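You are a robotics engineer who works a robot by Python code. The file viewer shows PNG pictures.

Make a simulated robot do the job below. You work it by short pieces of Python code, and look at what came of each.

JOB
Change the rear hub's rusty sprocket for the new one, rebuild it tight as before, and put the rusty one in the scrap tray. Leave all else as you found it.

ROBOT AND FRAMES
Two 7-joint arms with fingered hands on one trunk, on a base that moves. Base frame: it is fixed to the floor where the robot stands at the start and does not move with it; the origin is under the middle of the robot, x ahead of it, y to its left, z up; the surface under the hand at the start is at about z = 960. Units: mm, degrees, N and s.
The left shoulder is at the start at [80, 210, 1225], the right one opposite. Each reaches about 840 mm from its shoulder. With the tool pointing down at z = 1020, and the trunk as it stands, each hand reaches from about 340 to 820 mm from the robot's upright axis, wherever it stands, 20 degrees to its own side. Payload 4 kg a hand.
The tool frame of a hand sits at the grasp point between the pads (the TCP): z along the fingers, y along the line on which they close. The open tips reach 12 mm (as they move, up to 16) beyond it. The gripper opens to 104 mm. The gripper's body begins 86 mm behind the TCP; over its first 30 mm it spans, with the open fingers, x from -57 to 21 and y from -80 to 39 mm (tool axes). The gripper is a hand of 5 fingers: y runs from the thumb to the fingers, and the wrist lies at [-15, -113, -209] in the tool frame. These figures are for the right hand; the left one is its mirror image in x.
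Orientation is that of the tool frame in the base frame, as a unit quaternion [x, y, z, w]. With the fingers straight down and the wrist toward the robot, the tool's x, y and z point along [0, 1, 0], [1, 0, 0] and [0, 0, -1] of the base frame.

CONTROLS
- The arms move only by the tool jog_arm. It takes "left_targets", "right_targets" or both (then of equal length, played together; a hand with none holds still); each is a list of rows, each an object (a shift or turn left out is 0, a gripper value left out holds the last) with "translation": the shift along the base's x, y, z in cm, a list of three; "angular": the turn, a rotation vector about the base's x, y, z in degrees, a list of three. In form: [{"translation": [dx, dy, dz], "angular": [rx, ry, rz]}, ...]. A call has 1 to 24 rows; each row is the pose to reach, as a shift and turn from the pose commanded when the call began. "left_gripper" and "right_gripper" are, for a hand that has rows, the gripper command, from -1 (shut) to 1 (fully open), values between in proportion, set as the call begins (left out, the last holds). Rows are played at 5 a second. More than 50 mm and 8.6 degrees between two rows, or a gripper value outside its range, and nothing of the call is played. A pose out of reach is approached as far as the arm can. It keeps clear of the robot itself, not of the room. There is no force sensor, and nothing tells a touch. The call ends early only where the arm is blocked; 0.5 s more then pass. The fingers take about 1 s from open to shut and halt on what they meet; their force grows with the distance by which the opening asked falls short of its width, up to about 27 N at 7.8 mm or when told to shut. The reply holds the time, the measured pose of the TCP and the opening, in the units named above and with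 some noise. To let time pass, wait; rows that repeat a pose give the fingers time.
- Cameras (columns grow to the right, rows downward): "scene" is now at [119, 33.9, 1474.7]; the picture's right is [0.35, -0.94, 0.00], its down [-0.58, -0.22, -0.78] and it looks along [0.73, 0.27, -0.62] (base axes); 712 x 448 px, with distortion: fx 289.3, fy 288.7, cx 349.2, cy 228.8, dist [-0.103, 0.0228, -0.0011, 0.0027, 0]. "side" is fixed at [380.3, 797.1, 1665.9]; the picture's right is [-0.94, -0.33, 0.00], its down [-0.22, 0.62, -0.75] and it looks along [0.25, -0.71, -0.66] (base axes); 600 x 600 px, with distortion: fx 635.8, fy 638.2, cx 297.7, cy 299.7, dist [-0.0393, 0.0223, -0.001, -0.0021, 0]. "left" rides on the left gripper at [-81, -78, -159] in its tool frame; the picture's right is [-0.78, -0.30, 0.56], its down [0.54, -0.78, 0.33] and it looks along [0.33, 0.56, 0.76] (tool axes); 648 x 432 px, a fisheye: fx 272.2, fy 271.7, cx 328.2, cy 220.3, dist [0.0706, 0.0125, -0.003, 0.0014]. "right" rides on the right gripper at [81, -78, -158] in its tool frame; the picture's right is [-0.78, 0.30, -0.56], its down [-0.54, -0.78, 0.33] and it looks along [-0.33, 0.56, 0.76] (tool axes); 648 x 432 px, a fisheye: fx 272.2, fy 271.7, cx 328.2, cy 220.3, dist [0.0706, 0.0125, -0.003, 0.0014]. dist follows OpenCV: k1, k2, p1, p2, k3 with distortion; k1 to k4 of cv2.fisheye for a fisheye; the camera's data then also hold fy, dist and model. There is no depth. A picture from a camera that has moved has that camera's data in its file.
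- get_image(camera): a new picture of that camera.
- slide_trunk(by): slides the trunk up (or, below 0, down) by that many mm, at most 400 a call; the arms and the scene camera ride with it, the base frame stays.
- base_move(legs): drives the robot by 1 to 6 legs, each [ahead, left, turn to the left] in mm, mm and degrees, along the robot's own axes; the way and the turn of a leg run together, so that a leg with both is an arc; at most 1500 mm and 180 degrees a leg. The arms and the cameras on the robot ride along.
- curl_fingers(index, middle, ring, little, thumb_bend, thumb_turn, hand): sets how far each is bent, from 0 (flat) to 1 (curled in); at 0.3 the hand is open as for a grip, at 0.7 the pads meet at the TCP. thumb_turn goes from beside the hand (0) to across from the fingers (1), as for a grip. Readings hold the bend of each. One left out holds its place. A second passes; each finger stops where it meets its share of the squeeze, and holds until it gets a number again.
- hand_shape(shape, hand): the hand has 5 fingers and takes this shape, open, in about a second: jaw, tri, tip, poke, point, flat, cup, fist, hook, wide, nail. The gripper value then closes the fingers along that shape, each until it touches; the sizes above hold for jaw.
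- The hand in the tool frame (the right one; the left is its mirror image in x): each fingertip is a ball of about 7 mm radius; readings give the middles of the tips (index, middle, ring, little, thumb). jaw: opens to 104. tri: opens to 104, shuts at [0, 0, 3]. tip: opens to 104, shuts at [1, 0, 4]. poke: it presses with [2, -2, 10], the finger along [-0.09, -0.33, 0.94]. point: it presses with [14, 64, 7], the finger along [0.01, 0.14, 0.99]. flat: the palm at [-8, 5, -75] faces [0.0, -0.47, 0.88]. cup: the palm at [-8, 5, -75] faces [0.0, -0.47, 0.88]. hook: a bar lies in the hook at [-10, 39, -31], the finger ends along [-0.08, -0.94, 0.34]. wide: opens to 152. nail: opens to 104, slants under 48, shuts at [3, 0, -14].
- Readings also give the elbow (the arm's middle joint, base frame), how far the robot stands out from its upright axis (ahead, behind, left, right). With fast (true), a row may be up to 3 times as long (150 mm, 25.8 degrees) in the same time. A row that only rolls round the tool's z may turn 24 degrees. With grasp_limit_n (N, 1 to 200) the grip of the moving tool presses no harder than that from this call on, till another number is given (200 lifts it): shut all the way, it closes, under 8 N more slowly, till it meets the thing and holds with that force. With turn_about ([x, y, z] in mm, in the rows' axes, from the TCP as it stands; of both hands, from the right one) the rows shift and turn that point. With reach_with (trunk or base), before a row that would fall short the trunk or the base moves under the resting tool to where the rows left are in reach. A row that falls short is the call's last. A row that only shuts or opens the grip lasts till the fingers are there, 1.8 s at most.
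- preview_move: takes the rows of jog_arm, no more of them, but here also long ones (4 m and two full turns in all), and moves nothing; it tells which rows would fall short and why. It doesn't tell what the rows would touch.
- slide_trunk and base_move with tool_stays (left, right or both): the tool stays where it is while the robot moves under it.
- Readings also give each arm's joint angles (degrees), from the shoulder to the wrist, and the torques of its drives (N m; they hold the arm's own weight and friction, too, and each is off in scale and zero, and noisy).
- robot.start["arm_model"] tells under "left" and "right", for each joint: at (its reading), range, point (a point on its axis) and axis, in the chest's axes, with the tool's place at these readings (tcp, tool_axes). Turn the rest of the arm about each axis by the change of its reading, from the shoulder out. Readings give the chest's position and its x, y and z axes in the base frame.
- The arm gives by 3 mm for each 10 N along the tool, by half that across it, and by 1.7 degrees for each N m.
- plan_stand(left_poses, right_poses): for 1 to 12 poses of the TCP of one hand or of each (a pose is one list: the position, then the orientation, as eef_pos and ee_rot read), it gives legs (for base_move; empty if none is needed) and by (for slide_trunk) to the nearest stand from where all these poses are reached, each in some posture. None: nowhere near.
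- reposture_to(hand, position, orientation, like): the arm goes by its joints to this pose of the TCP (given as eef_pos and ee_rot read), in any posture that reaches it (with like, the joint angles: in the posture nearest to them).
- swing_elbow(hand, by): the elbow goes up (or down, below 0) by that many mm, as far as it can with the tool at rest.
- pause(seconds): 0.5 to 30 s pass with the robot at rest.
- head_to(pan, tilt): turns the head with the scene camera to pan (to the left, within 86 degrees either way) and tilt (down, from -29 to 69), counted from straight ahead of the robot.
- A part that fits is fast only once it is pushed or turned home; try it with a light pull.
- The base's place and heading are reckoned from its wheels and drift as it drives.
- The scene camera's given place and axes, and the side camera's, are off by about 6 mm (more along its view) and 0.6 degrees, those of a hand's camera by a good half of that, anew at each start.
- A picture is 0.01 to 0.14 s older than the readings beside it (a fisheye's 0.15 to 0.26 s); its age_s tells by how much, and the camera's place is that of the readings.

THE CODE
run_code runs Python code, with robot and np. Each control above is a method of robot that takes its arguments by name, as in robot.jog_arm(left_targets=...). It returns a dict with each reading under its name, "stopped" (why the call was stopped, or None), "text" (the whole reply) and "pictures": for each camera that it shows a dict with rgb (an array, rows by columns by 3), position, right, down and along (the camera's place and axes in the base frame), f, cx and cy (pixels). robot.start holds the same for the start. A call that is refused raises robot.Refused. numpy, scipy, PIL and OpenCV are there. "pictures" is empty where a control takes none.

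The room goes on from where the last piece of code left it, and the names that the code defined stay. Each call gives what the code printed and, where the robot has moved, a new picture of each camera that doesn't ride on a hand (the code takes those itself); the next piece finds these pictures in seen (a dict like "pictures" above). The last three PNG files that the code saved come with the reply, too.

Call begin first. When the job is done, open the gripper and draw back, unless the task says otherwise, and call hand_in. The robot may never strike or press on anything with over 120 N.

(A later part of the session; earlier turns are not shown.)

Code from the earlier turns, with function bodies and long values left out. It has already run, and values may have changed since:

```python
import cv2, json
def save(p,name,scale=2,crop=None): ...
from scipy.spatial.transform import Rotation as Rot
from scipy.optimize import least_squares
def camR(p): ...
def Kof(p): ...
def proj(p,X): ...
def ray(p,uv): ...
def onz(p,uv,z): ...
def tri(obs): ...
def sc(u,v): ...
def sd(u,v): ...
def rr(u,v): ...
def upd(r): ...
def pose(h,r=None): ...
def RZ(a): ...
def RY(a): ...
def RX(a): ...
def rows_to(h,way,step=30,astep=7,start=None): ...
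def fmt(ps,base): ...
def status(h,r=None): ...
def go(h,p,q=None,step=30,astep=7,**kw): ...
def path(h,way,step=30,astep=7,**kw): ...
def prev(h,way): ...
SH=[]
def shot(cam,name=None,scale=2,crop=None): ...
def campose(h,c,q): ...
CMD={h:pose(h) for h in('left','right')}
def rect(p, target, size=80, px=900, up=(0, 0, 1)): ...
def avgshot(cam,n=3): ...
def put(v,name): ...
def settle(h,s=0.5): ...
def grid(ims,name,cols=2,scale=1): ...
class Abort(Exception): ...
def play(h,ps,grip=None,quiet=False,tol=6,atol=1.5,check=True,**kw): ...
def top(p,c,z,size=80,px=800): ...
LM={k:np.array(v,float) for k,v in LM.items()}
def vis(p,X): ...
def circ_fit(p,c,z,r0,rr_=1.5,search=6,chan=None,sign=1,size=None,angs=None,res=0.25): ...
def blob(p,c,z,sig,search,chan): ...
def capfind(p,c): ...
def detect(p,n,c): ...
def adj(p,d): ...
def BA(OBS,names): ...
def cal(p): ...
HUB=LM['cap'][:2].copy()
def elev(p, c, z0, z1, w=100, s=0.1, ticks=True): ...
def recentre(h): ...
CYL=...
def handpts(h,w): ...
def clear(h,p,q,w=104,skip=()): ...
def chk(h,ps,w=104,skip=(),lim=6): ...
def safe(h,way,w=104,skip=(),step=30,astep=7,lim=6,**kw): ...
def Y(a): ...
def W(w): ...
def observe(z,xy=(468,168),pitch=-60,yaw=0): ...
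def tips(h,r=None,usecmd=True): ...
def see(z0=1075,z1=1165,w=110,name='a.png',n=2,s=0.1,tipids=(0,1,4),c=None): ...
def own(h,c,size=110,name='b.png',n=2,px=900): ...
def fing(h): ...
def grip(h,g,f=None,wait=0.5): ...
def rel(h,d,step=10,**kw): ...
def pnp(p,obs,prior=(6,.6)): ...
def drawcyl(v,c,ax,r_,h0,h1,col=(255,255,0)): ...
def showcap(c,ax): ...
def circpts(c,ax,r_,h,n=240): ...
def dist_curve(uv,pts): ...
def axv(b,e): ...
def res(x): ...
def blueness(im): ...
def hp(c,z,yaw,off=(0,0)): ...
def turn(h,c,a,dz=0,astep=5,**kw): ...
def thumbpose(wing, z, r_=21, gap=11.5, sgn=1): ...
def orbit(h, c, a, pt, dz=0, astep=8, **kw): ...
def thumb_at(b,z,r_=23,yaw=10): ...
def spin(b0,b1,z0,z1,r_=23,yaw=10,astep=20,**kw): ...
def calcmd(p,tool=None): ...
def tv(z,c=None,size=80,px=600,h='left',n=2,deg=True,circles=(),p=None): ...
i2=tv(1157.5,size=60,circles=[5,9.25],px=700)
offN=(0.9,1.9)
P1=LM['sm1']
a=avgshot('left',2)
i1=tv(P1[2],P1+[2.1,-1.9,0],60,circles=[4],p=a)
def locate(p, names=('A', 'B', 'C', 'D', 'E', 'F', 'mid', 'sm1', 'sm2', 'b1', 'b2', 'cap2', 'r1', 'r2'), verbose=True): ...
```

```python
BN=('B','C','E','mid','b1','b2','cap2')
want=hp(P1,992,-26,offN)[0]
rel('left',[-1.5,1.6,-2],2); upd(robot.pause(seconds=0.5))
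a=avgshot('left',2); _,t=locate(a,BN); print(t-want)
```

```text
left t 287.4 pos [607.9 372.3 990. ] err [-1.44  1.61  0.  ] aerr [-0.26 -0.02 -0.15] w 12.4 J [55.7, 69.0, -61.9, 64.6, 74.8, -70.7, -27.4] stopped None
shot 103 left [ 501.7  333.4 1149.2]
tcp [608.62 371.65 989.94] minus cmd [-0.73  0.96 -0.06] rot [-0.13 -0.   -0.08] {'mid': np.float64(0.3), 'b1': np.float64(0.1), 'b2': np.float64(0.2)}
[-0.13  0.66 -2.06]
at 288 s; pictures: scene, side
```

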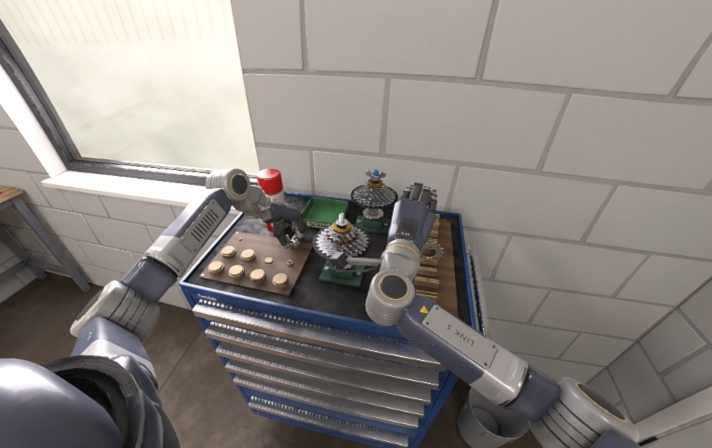

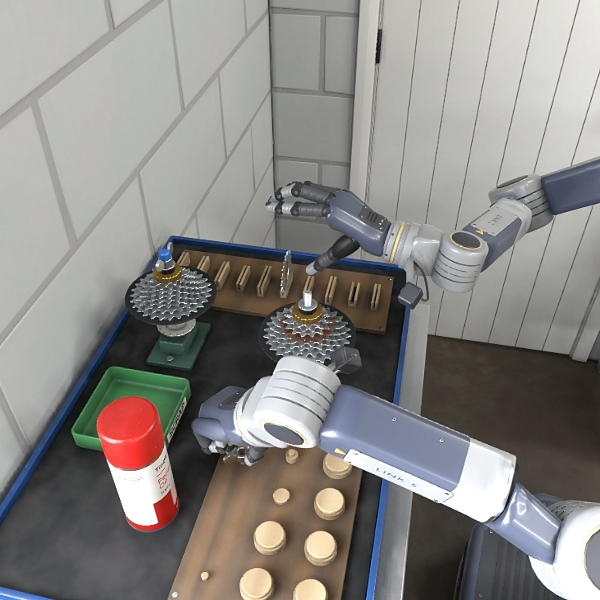

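```python
rel('left',[0,-0.3,-8.5],1.5); upd(robot.pause(seconds=0.5)); fing('left')
a=avgshot('left',2); _,t=locate(a,BN)
c=CMD['left'][0]+CMD['left'][1].apply([*offN,0])
grid([tv(c[2]+2,c,60,circles=[5,9.25],p=a),rect(cal(shot('side')),[*P1[:2],980],80,600)],'a.png')
```

```text
left t 289.6 pos [608.7 371.7 981.3] err [-0.64  1.31 -0.2 ] aerr [-0.26 -0.02 -0.09] w 12.5 J [55.6, 68.0, -62.1, 64.3, 74.3, -69.9, -28.0] stopped None
w 11.5 tips [[-9.2, 13.4, 3.8], [8.6, 16.1, 4.2], [24.9, -3.7, -65.3], [36.8, -6.0, -71.0], [-1.3, -11.7, 3.3]] bend [0.64, 0.63, 1.0, 1.0, 0.66, 1.0] tq [0.21, 21.87, 6.99, 5.2, 0.4, 1.09, -0.04]
shot 104 left [ 503.1  334.3 1139.9]
tcp [608.76 371.4  980.62] minus cmd [-0.58  1.01 -0.88] rot [-0.09  0.05 -0.14] {'mid': np.float64(0.2), 'b1': np.float64(0.1), 'b2': np.float64(0.2)}
shot 105 side [ 380.3  797.1 1665.9]
at 290 s; pictures: scene, side, a.png
```

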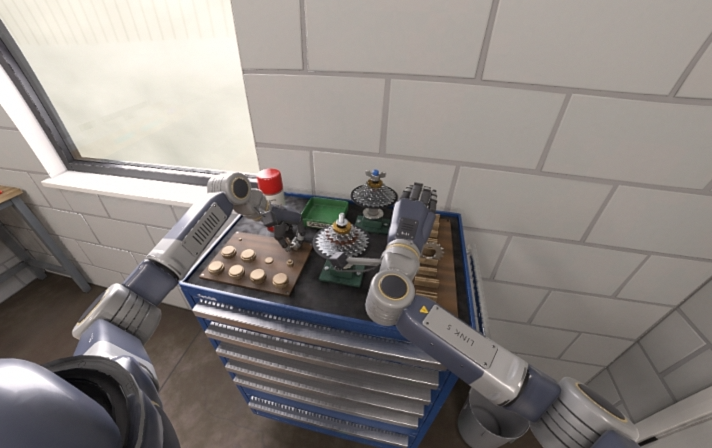

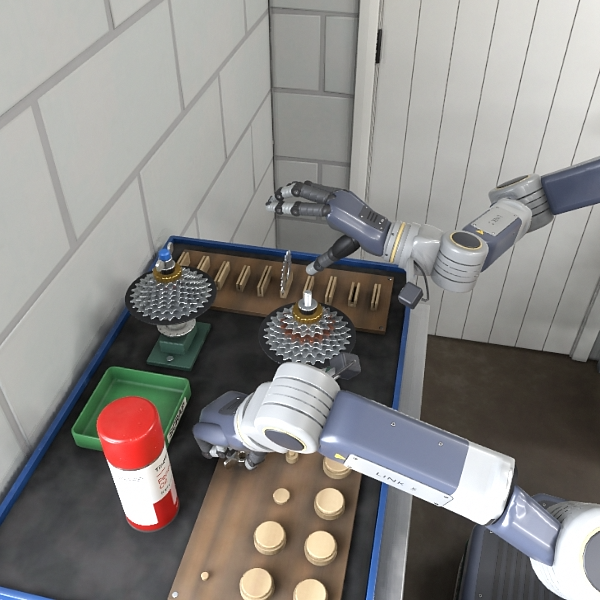

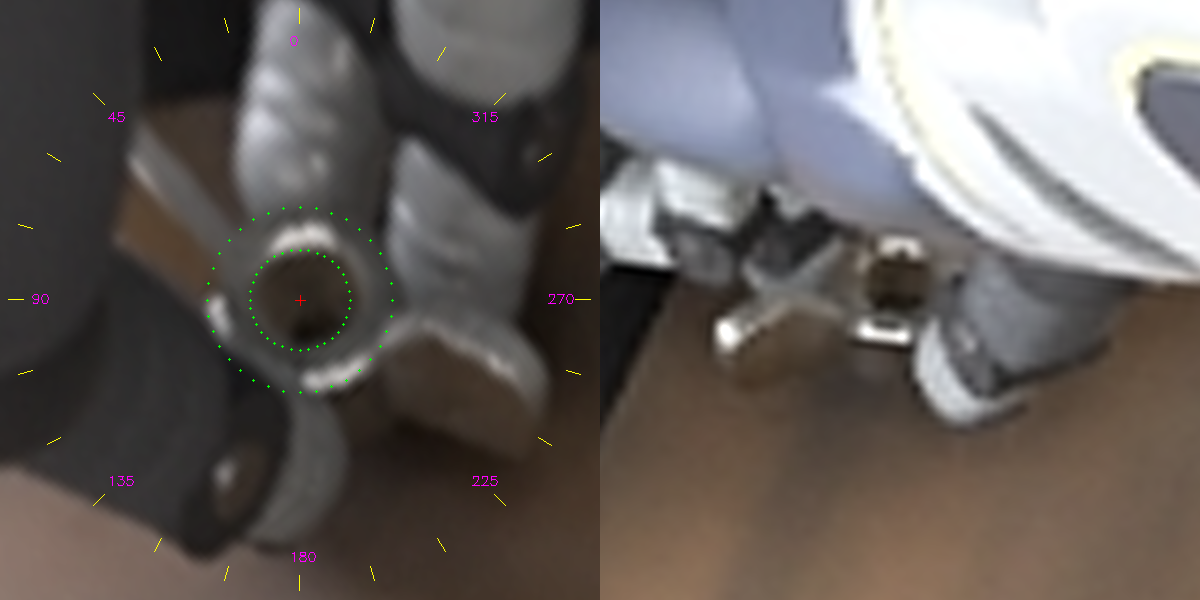

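```python
grip('left',W(34)); rel('left',[0,0,45],8); settle('left')
a=avgshot('left',2); q_,_=locate(a,BN); i0=top(q_,P1,980,70,600)
safe('left',[hp(P1,1100,-40),hp((600,320),1175,-50),hp(HUB,1175,-55,(0,1))],w=40,skip=['hub2'],grip=W(40))
observe(1121)
go('left',*hp(HUB,1135,-55,(0,1)),step=10); go('left',*hp(HUB,1123,-55,(0,1)),step=4); settle('left'); fing('left')
grid([i0,tv(1120,size=60,circles=[12.5]),see(1095,1155,100,None)],'a.png')
```

```text
w 32.3 tips [[-9.0, 23.5, 4.8], [8.0, 26.2, 4.8], [25.1, -6.7, -56.3], [35.7, -8.3, -62.1], [0.3, -25.4, 2.6]] bend [0.56, 0.56, 0.95, 0.96, 0.57, 1.0] tq [0.27, 21.16, 6.55, 5.25, 0.51, 0.93, 0.02]
left t 294.0 pos [ 608.4  371.9 1026.7] err [-0.94  1.51  0.2 ] aerr [-0.19 -0.12 -0.09] w 32.3 J [55.0, 72.4, -59.3, 65.0, 75.7, -74.6, -25.6] stopped None
shot 106 left [ 502.9  333.4 1186.2]
tcp [ 608.33  371.87 1026.77] minus cmd [-1.02  1.48  0.27] rot [-0.08 -0.01 -0.12] {'B': np.float64(0.1), 'E': np.float64(0.2), 'mid': np.float64(0.2), 'b1': np.float64(0.2), 'b2': np.float64(0.1)}
left t 297.2 pos [ 577.   216.6 1179.1] err [-0.39  1.33  4.1 ] aerr [0.   0.   0.28] w 36.7 J [41.3, 90.6, -53.2, 66.4, 93.7, -91.4, -28.2] stopped None
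left t 299.5 pos [ 576.1  214.3 1136.7] err [-1.29 -0.97  1.7 ] aerr [0.   0.   0.28] w 36.7 J [42.7, 84.9, -54.8, 70.3, 90.8, -88.6, -28.9] stopped None
left t 300.4 pos [ 577.9  215.2 1124.2] err [ 0.51 -0.07  1.2 ] aerr [-0.11 -0.03  0.28] w 36.7 J [42.9, 83.1, -55.4, 71.2, 89.8, -87.6, -29.2] stopped None
w 36.7 tips [[-8.9, 26.3, 4.6], [7.7, 26.6, 4.2], [25.1, -6.7, -56.3], [35.7, -8.3, -62.1], [0.1, -28.9, 2.7]] bend [0.55, 0.55, 0.95, 0.96, 0.55, 1.0] tq [0.15, 20.75, 7.05, 2.98, 0.56, 0.93, 0.01]
shot 107 left [ 466.   233.5 1283.1]
shot 108 right [ 466.   167.1 1120.6]
at 301 s; pictures: scene, side, a.png
```

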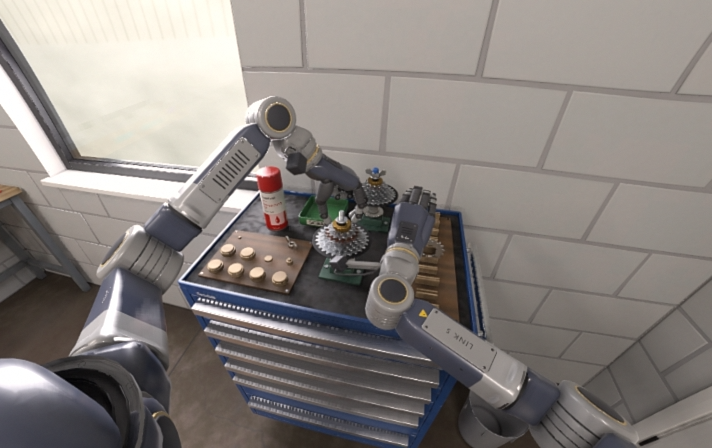

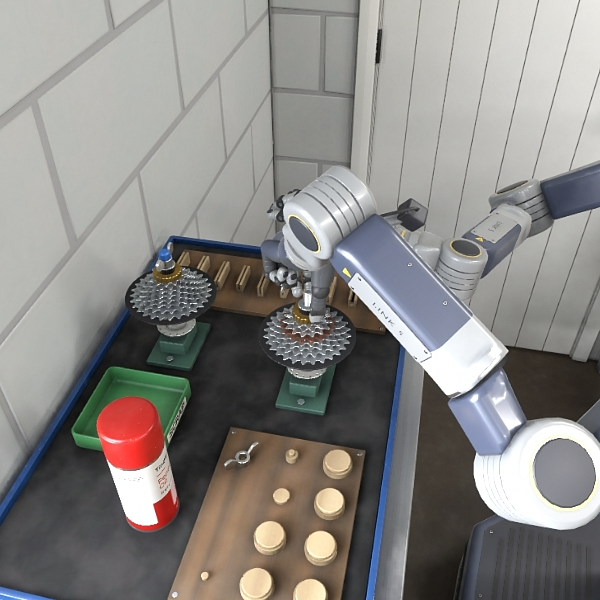

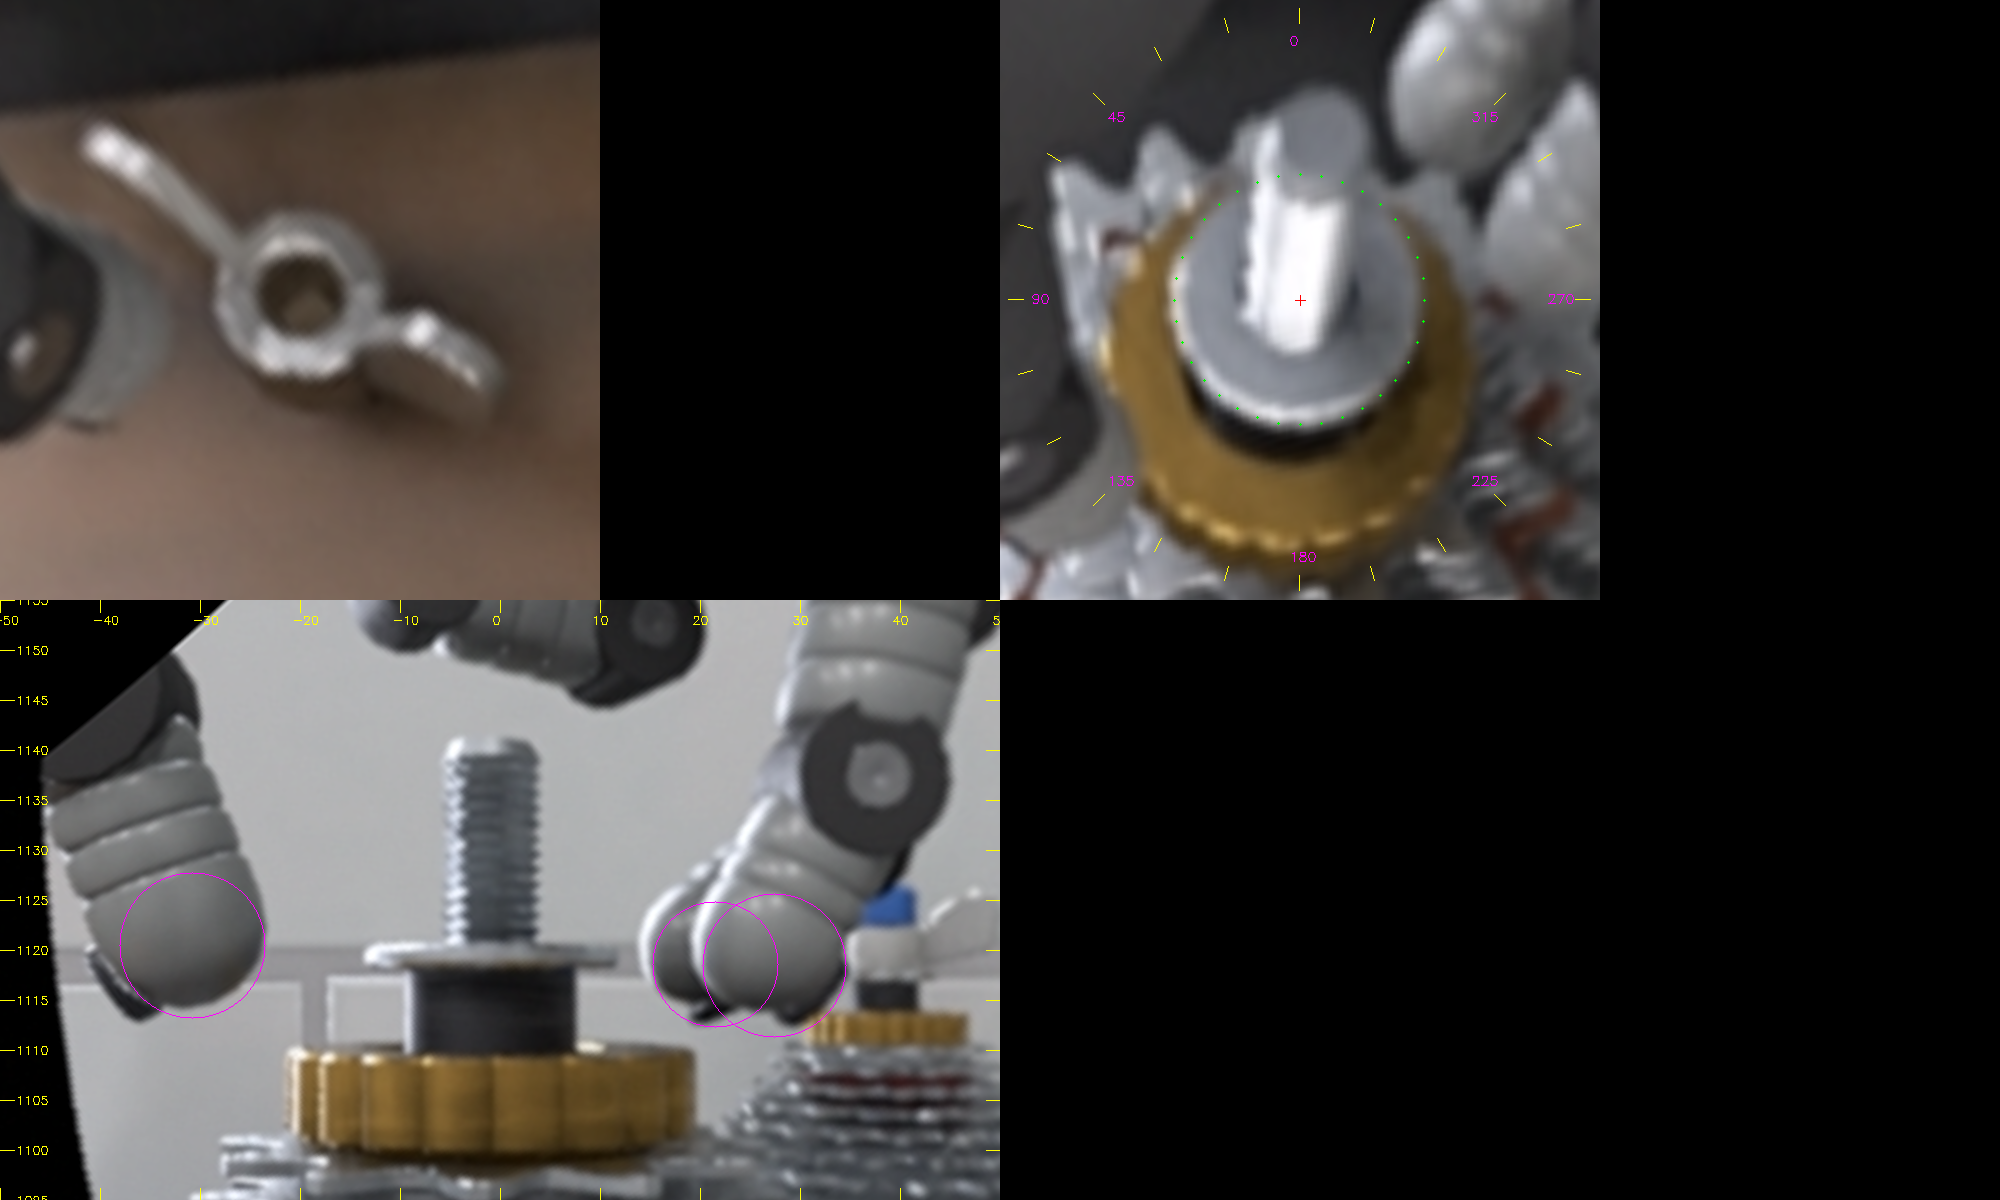

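```python
rel('left',[0,0,-1.5],1); grip('left',-1,6)
i1=see(1100,1150,70,None)
rel('left',[0,0,8],1.5); upd(robot.pause(seconds=1)); fing('left')
grid([i1,see(1100,1150,70,None)],'a.png')
```

```text
left t 301.7 pos [ 575.5  215.8 1121.2] err [-1.89  0.53 -0.3 ] aerr [-0.11 -0.03  0.28] w 36.7 J [43.0, 82.8, -55.5, 71.4, 89.6, -87.5, -29.3] stopped None
w 15.8 tips [[-8.7, 14.8, 5.1], [8.8, 15.9, 4.7], [24.2, -5.9, -64.0], [36.0, -7.4, -69.0], [-0.2, -18.5, 2.9]] bend [0.64, 0.63, 1.0, 1.0, 0.63, 1.0] tq [0.93, 20.23, 6.44, 2.51, 0.15, 0.28, -0.05]
shot 109 right [ 466.2  166.7 1120.6]
left t 305.5 pos [ 578.   214.3 1130.1] err [ 0.61 -0.97  0.6 ] aerr [-0.03  0.11  0.17] w 16.1 J [43.1, 83.8, -55.9, 70.9, 90.7, -87.4, -29.3] stopped None
w 16.1 tips [[-9.9, 13.9, 4.7], [9.0, 16.4, 4.4], [25.2, -4.4, -65.2], [36.4, -5.3, -71.3], [0.5, -16.6, 3.0]] bend [0.64, 0.63, 1.0, 1.0, 0.63, 1.0] tq [1.32, 21.35, 7.2, 2.08, 0.0, 0.49, -0.08]
shot 110 right [ 467.6  165.9 1121.5]
at 307 s; pictures: scene, side, a.png
```

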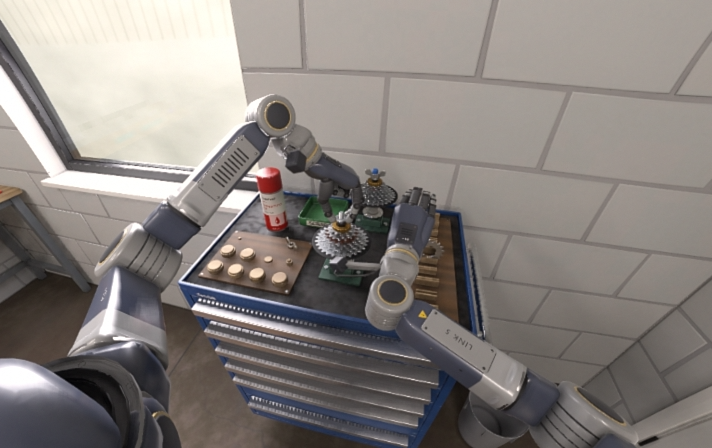

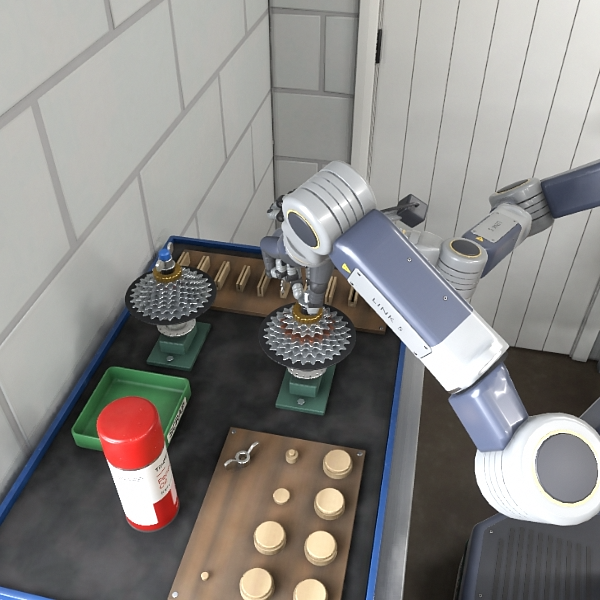

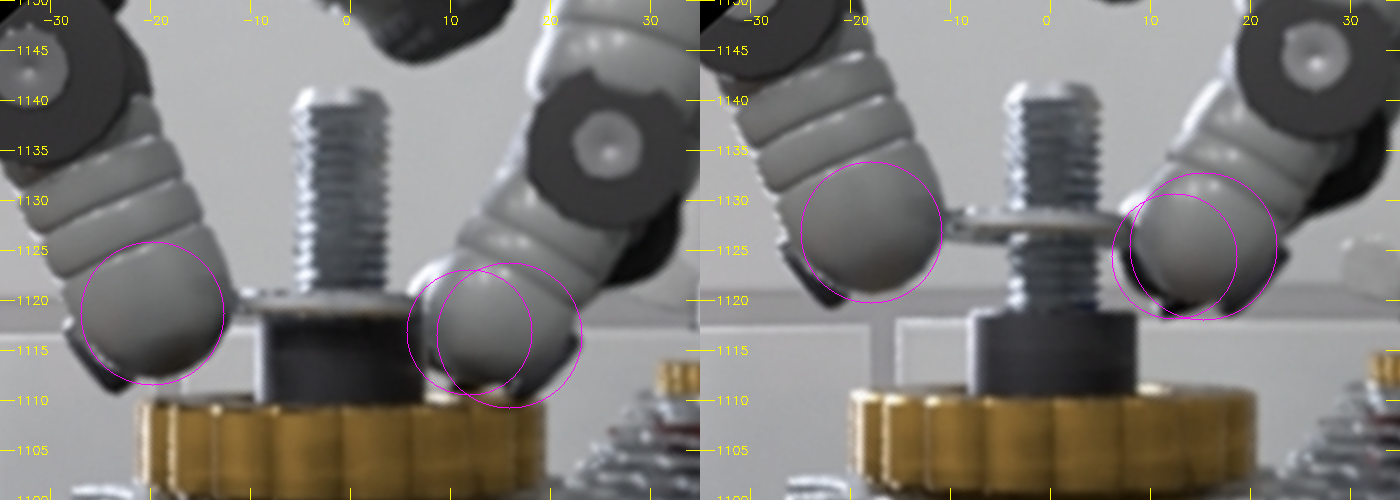

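```python
rel('left',[0,0,24],2); upd(robot.pause(seconds=1)); fing('left')
a=avgshot('left',2); zW=CMD['left'][0][2]-1.3
i1=tv(zW,size=50,circles=[5.3,12.5],p=a); i2=see(1125,1185,60,None)
ims=[top(cal(SH[i]),LM['step'],984,36,300) for i in(18,19,20,27)]+[top(locate(SH[i],BN,False)[0],LM['step'],984,36,300) for i in(100,101,104)]+[top(cal(SH[28]),LM['step'],984,36,300)]
for im in ims:
    cv2.circle(im,(150,150),33,(0,255,0),1)
grid([i1,i2],'a.png'); grid(ims,'b.png',4)
put(elev(cal(SH[28]),LM['step'],955,1000,50),'c.png')
```

```text
left t 309.6 pos [ 577.9  216.3 1153. ] err [ 0.51  1.03 -0.5 ] aerr [-0.11 -0.03  0.17] w 16.1 J [42.3, 86.6, -54.1, 69.5, 91.6, -89.6, -28.4] stopped None
w 16.1 tips [[-9.2, 12.5, 4.0], [9.3, 14.8, 3.7], [25.2, -4.4, -65.2], [36.4, -5.3, -71.3], [0.7, -18.1, 3.1]] bend [0.65, 0.63, 1.0, 1.0, 0.62, 1.0] tq [0.03, 21.01, 6.61, 2.71, 0.55, 0.92, 0.01]
shot 111 left [ 464.   232.9 1312.3]
shot 112 right [ 467.5  166.6 1120.3]
at 311 s; pictures: scene, side, a.png, b.png, c.png
```

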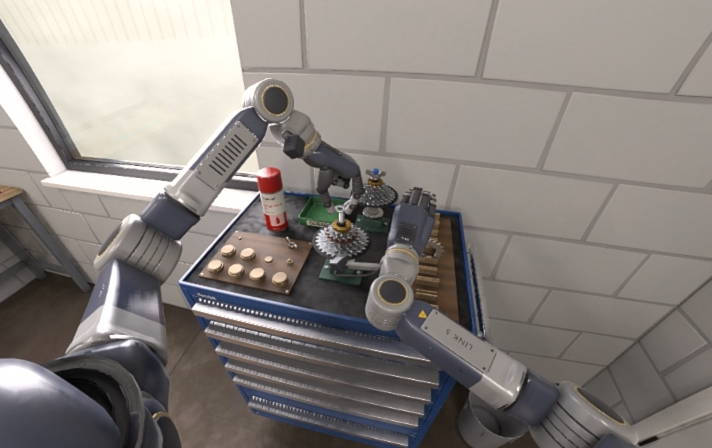

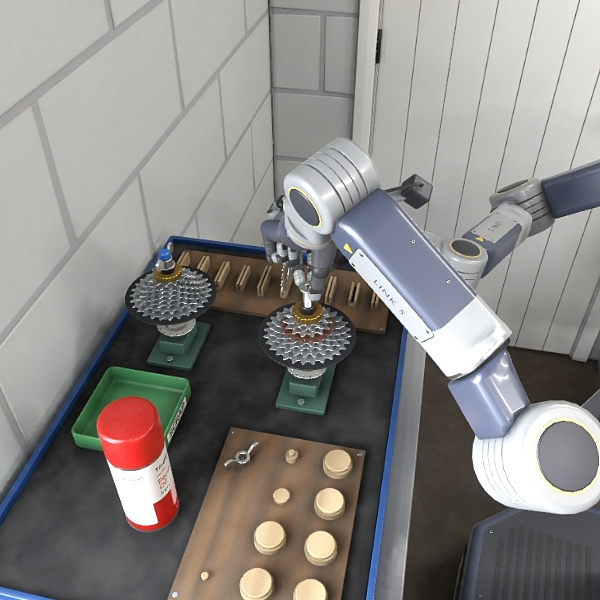

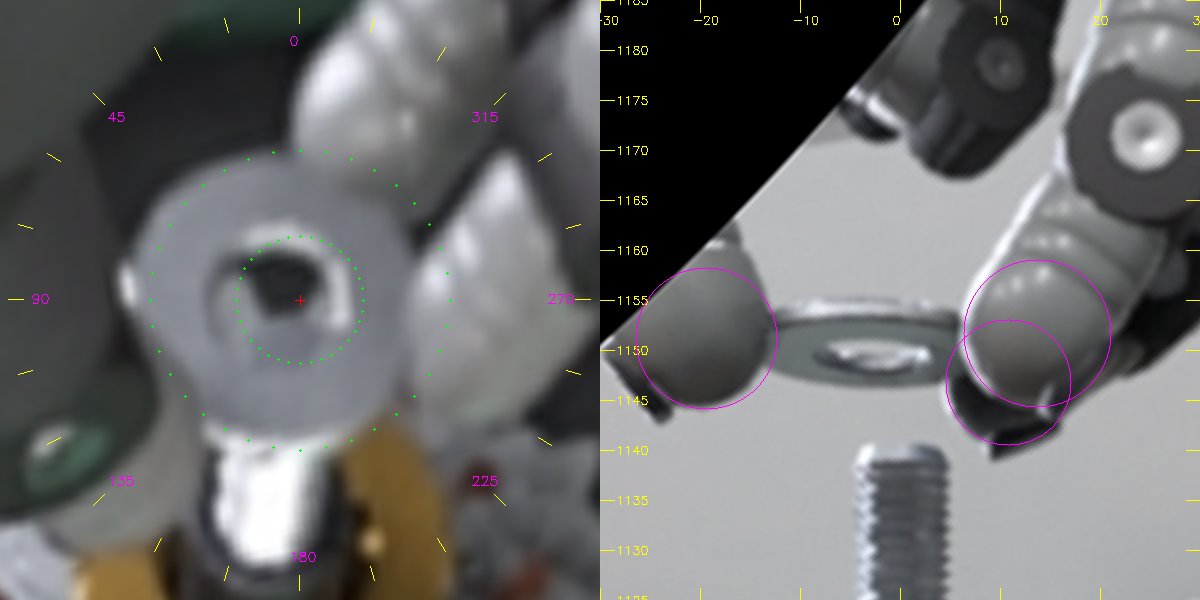

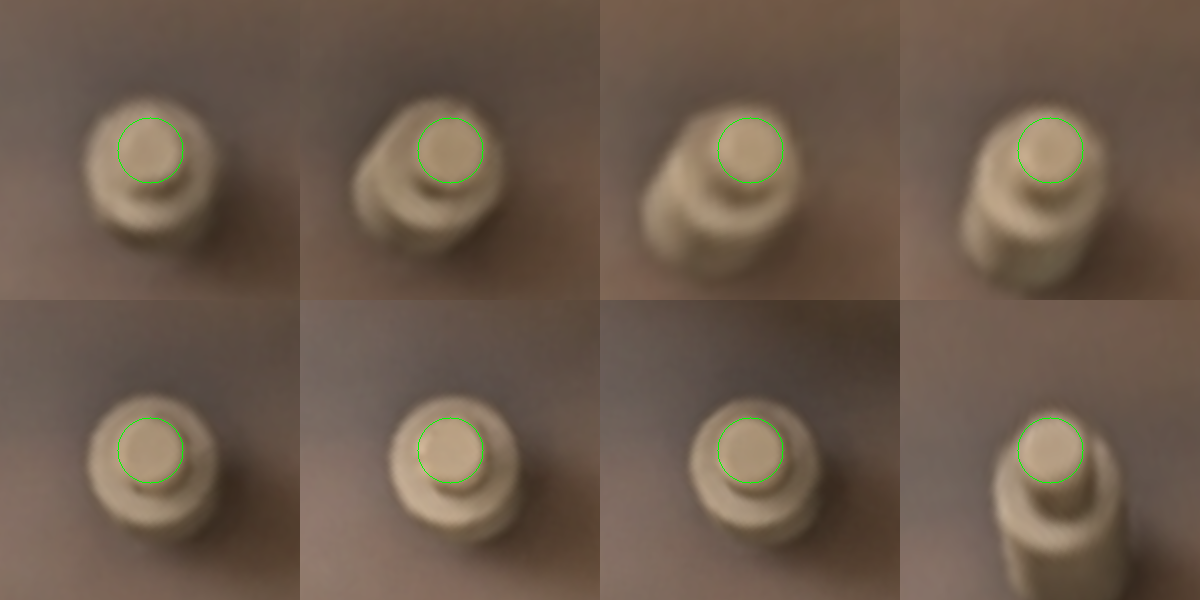

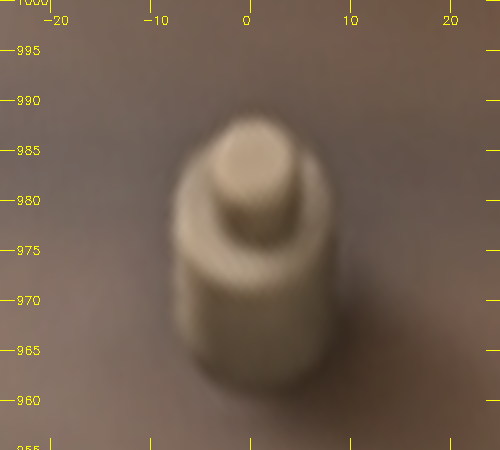

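```python
LM['step']=np.array([553.4,345.1,984.])
def servo(want,names,tol=0.45,it=4,gain=0.8,zt=0.8,h='left'):
    for k in range(it):
        upd(robot.pause(seconds=0.5)); a=avgshot(h,2); q_,t=locate(a,names,k==0); e=np.array(want)-t; print('  servo err',e)
        if (np.hypot(*e[:2])<tol and abs(e[2])<zt) or k==it-1: break
        rel(h,gain*e,2,quiet=True)
    return a,q_,t
offW=(1.5,-0.1); P2=LM['step']; CYL['nut']=(*P1[:2],27,989)
safe('left',[hp(HUB,1170,-55,offW),hp((560,340),1160,-45,offW),hp(P2,1060,-45,offW),hp(P2,1005,-45,offW)],w=18,skip=['hub2'],step=22)
go('left',*hp(P2,996,-45,offW),step=3,quiet=True)
BN=('B','C','E','mid','b1','b2','cap2','F','D','sm2')
a,q_,t=servo(hp(P2,994,-45,offW)[0],BN); fing('left')
c=CMD['left'][0]+CMD['left'][1].apply([*offW,1.3])
grid([tv(c[2],c,50,circles=[5.3,12.5],p=a),top(q_,P2,984,50,600)],'a.png'); save(a,'b.png')
```

```text
left t 314.2 pos [ 549.9  343.8 1002.9] err [-2.51 -0.17 -2.1 ] aerr [-0.11 -0.04  0.03] w 16.1 J [60.8, 67.2, -60.0, 73.9, 82.9, -81.7, -41.3] stopped None
shot 113 left [ 436.5  343.4 1153.7]
tcp [550.53 343.71 995.84] minus cmd [-1.88 -0.26 -0.16] rot [-0.   -0.07 -0.01] {'B': np.float64(0.2), 'E': np.float64(0.3), 'mid': np.float64(0.1), 'b1': np.float64(0.2), 'b2': np.float64(7.7), 'cap2': np.float64(0.0)}
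  servo err [ 1.88  0.26 -1.84]
shot 114 left [ 440.3  345.  1151.3]
  servo err [ 0.05 -1.58 -0.16]
shot 115 left [ 438.4  342.8 1152.5]
  servo err [-0.17 -0.14  0.04]
w 16.1 tips [[-9.2, 12.5, 4.0], [9.3, 14.8, 3.7], [25.2, -4.4, -65.2], [36.4, -5.3, -71.3], [0.7, -18.1, 3.1]] bend [0.65, 0.63, 1.0, 1.0, 0.62, 1.0] tq [-0.03, 19.91, 6.69, 4.8, 0.71, 0.8, 0.0]
at 318 s; pictures: scene, side, a.png, b.png
```

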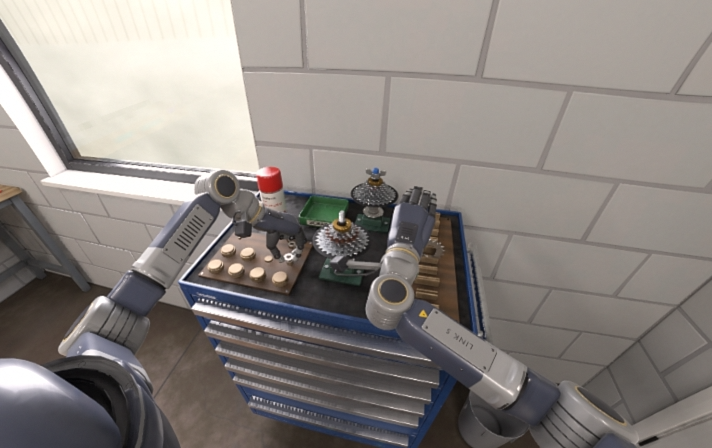

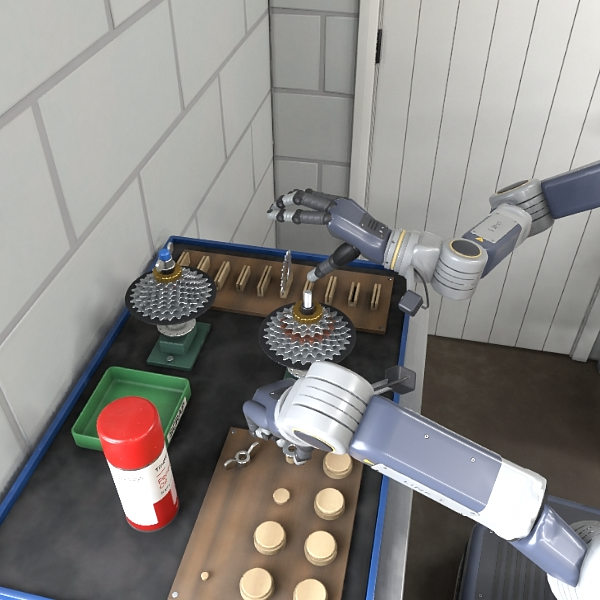

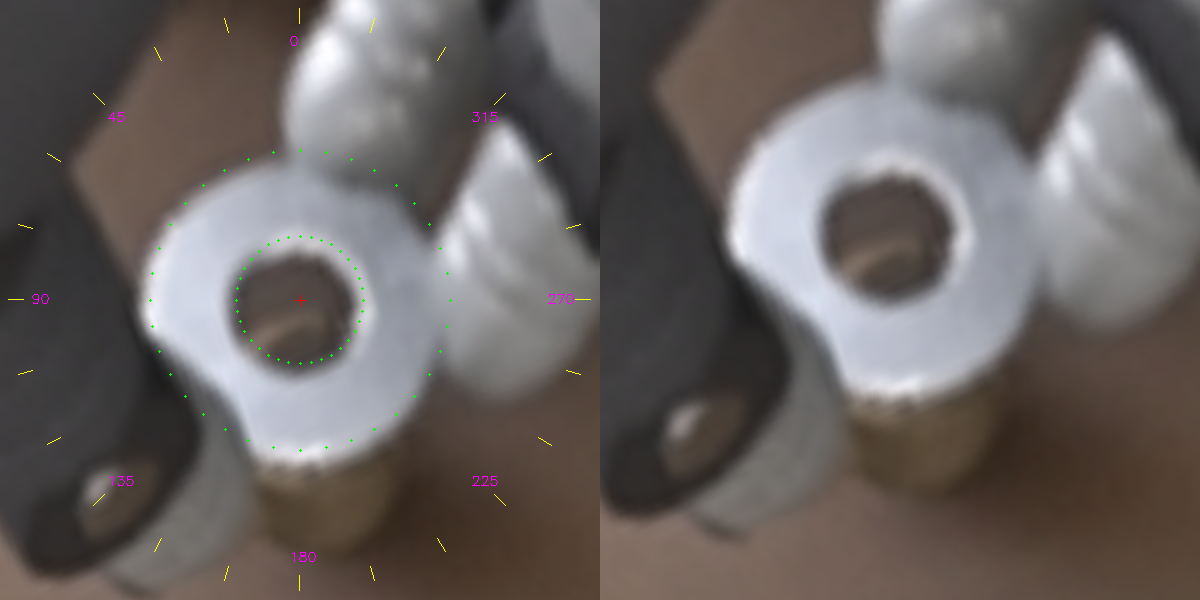

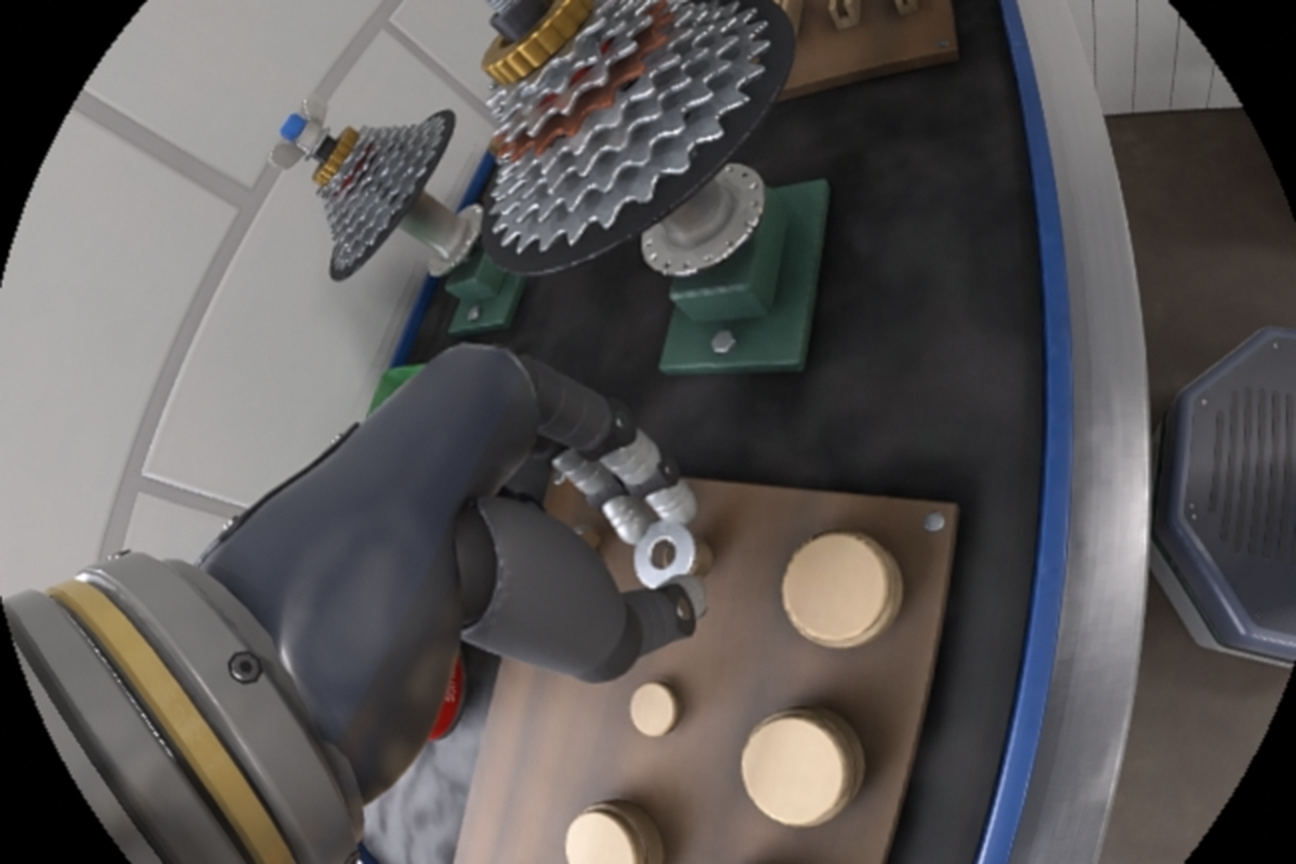

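```python
rel('left',[0.3,-0.3,-10.8],1.5); upd(robot.pause(seconds=0.5)); fing('left')
a=avgshot('left',2); q_,t=locate(a,BN); c=CMD['left'][0]+CMD['left'][1].apply([*offW,1.3])
grid([tv(c[2],c,50,circles=[5.3,12.5],p=a),top(q_,P2,984,50,600)],'a.png')
```

```text
left t 319.9 pos [554.4 344.2 983.5] err [ 0.14  1.59 -0.09] aerr [-0.06 -0.15 -0.08] w 16.1 J [60.2, 65.3, -60.6, 72.6, 81.5, -80.1, -42.9] stopped None
w 16.1 tips [[-9.2, 12.5, 4.0], [9.3, 14.8, 3.7], [25.2, -4.4, -65.2], [36.4, -5.3, -71.3], [0.7, -18.1, 3.1]] bend [0.65, 0.63, 1.0, 1.0, 0.62, 1.0] tq [0.06, 19.8, 6.75, 5.31, 0.77, 0.81, 0.0]
shot 116 left [ 441.   342.4 1142.4]
tcp [554.1  343.12 983.91] minus cmd [-0.16  0.51  0.32] rot [-0.08 -0.05 -0.01] {'B': np.float64(0.1), 'mid': np.float64(0.1), 'b1': np.float64(0.2), 'b2': np.float64(7.7), 'cap2': np.float64(0.1)}
at 320 s; pictures: scene, side, a.png
```

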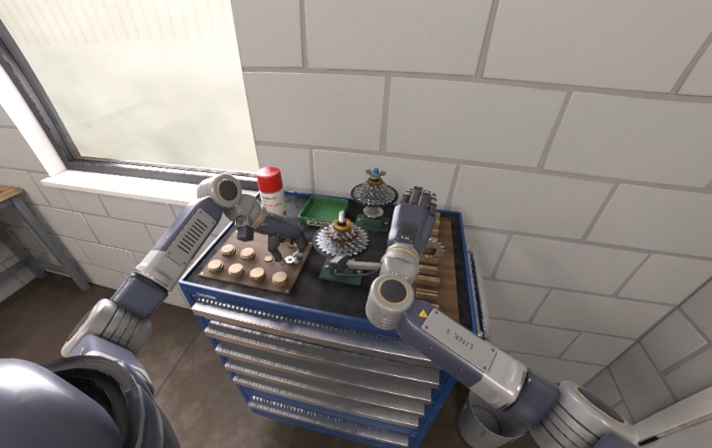

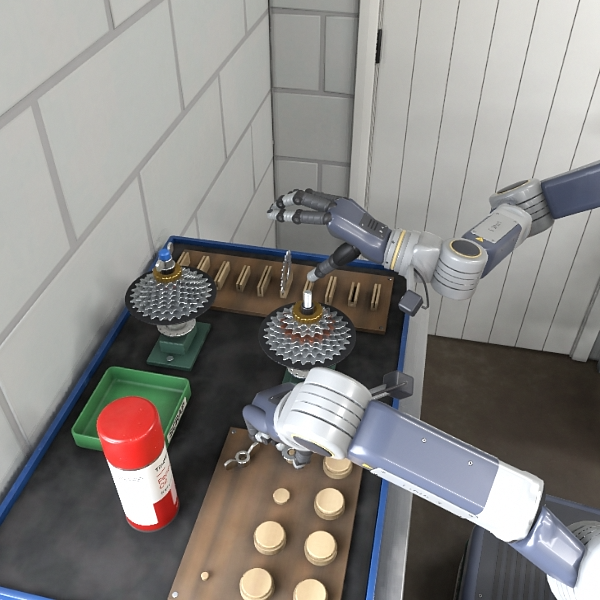

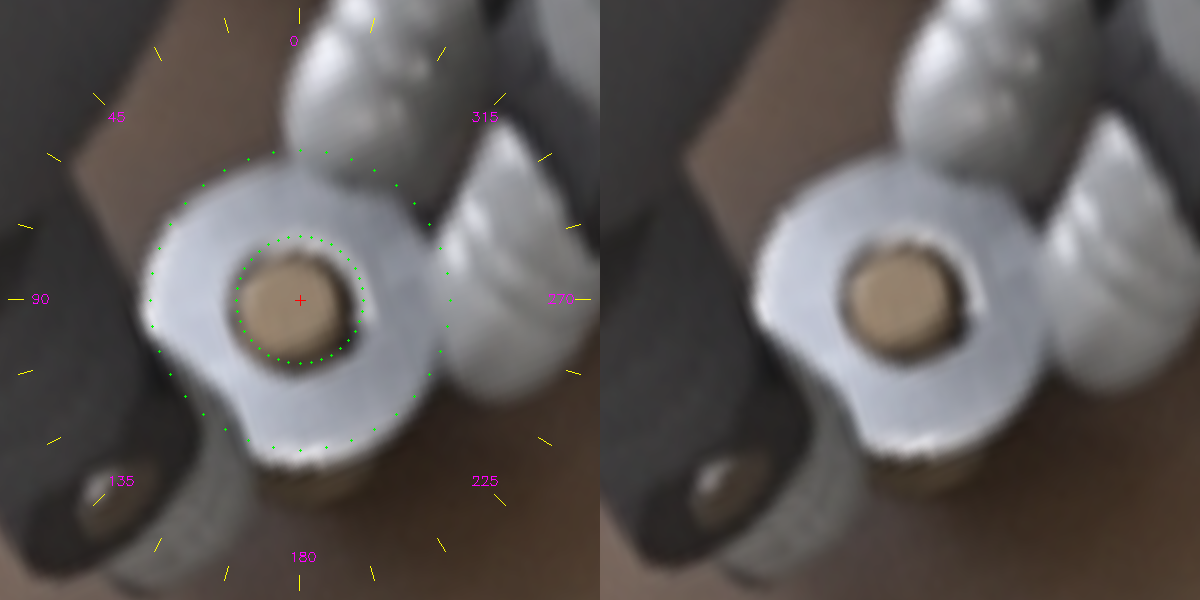

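```python
rel('left',[0,0,-1],1,quiet=True); grip('left',W(38)); rel('left',[0,0,40],8); settle('left')
a=avgshot('left',2); q_,_=locate(a,BN,False); i0=top(q_,P2,981,60,600)
safe('left',[hp(P2,1100,-45),hp((565,320),1175,-55),hp(HUB,1175,-60,(0,0.5))],w=60,skip=['hub2'],grip=W(58))
prev('left',[hp(HUB,1150,-85),hp(HUB,1112,-85)]+[hp(HUB,1112,y) for y in range(-75,60,10)])
observe(1108)
safe('left',[hp(HUB,1150,-80,(0,0.5)),hp(HUB,1122,-80,(0,0.5))],w=58,skip=['hub2'],step=15); go('left',*hp(HUB,1113,-80,(0,0.5)),step=3); settle('left'); fing('left')
grid([i0,tv(1110,size=70,circles=[20.3])],'a.png'); see(1080,1150,110,'b.png')
```

```text
w 36.2 tips [[-9.1, 25.6, 6.0], [9.3, 26.7, 3.7], [24.9, -6.5, -55.8], [35.6, -8.9, -61.5], [-0.5, -27.5, 2.5]] bend [0.55, 0.55, 0.95, 0.96, 0.56, 1.0] tq [0.16, 19.69, 6.38, 5.31, 0.72, 0.83, 0.0]
left t 324.5 pos [ 552.5  342.5 1023.1] err [-1.76 -0.11  0.51] aerr [-0.11 -0.04 -0.08] w 36.3 J [59.9, 69.6, -58.9, 73.4, 84.0, -83.0, -40.0] stopped None
shot 117 left [ 440.5  341.  1180.8]
left t 327.5 pos [ 576.1  214.8 1175.4] err [-1.61 -0.08  0.4 ] aerr [ 0.03 -0.11  0.02] w 56.8 J [39.8, 89.4, -51.8, 64.0, 94.1, -93.7, -34.1] stopped None
every row is in reach
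left fingertips at the last pose, as now bent (base frame): [[605.0, 239.0, 1107.0], [591.0, 249.0, 1108.0], [553.0, 223.0, 1167.0], [543.0, 228.0, 1174.0], [556.0, 184.0, 1109.0]]
left t 330.0 pos [ 579.9  216.  1122.4] err [2.03 1.06 0.4 ] aerr [-0.21 -0.25 -0.02] w 56.8 J [36.3, 86.0, -54.4, 54.8, 98.9, -98.3, -58.3] stopped None
left t 330.9 pos [ 577.2  214.5 1111.8] err [-0.67 -0.44 -1.2 ] aerr [-0.21 -0.25 -0.02] w 56.8 J [36.7, 84.7, -54.7, 56.1, 98.3, -97.6, -58.2] stopped None
w 56.8 tips [[-9.1, 35.4, 5.1], [8.5, 35.9, 4.8], [24.9, -6.5, -55.8], [35.6, -8.9, -61.5], [0.4, -36.5, 2.8]] bend [0.48, 0.47, 0.95, 0.96, 0.48, 1.0] tq [0.12, 22.29, 6.1, 3.44, 0.95, 0.59, 0.02]
shot 118 left [ 481.7  279.1 1271.4]
shot 119 right [ 466.4  165.6 1109.4]
at 331 s; pictures: scene, side, a.png, b.png
```

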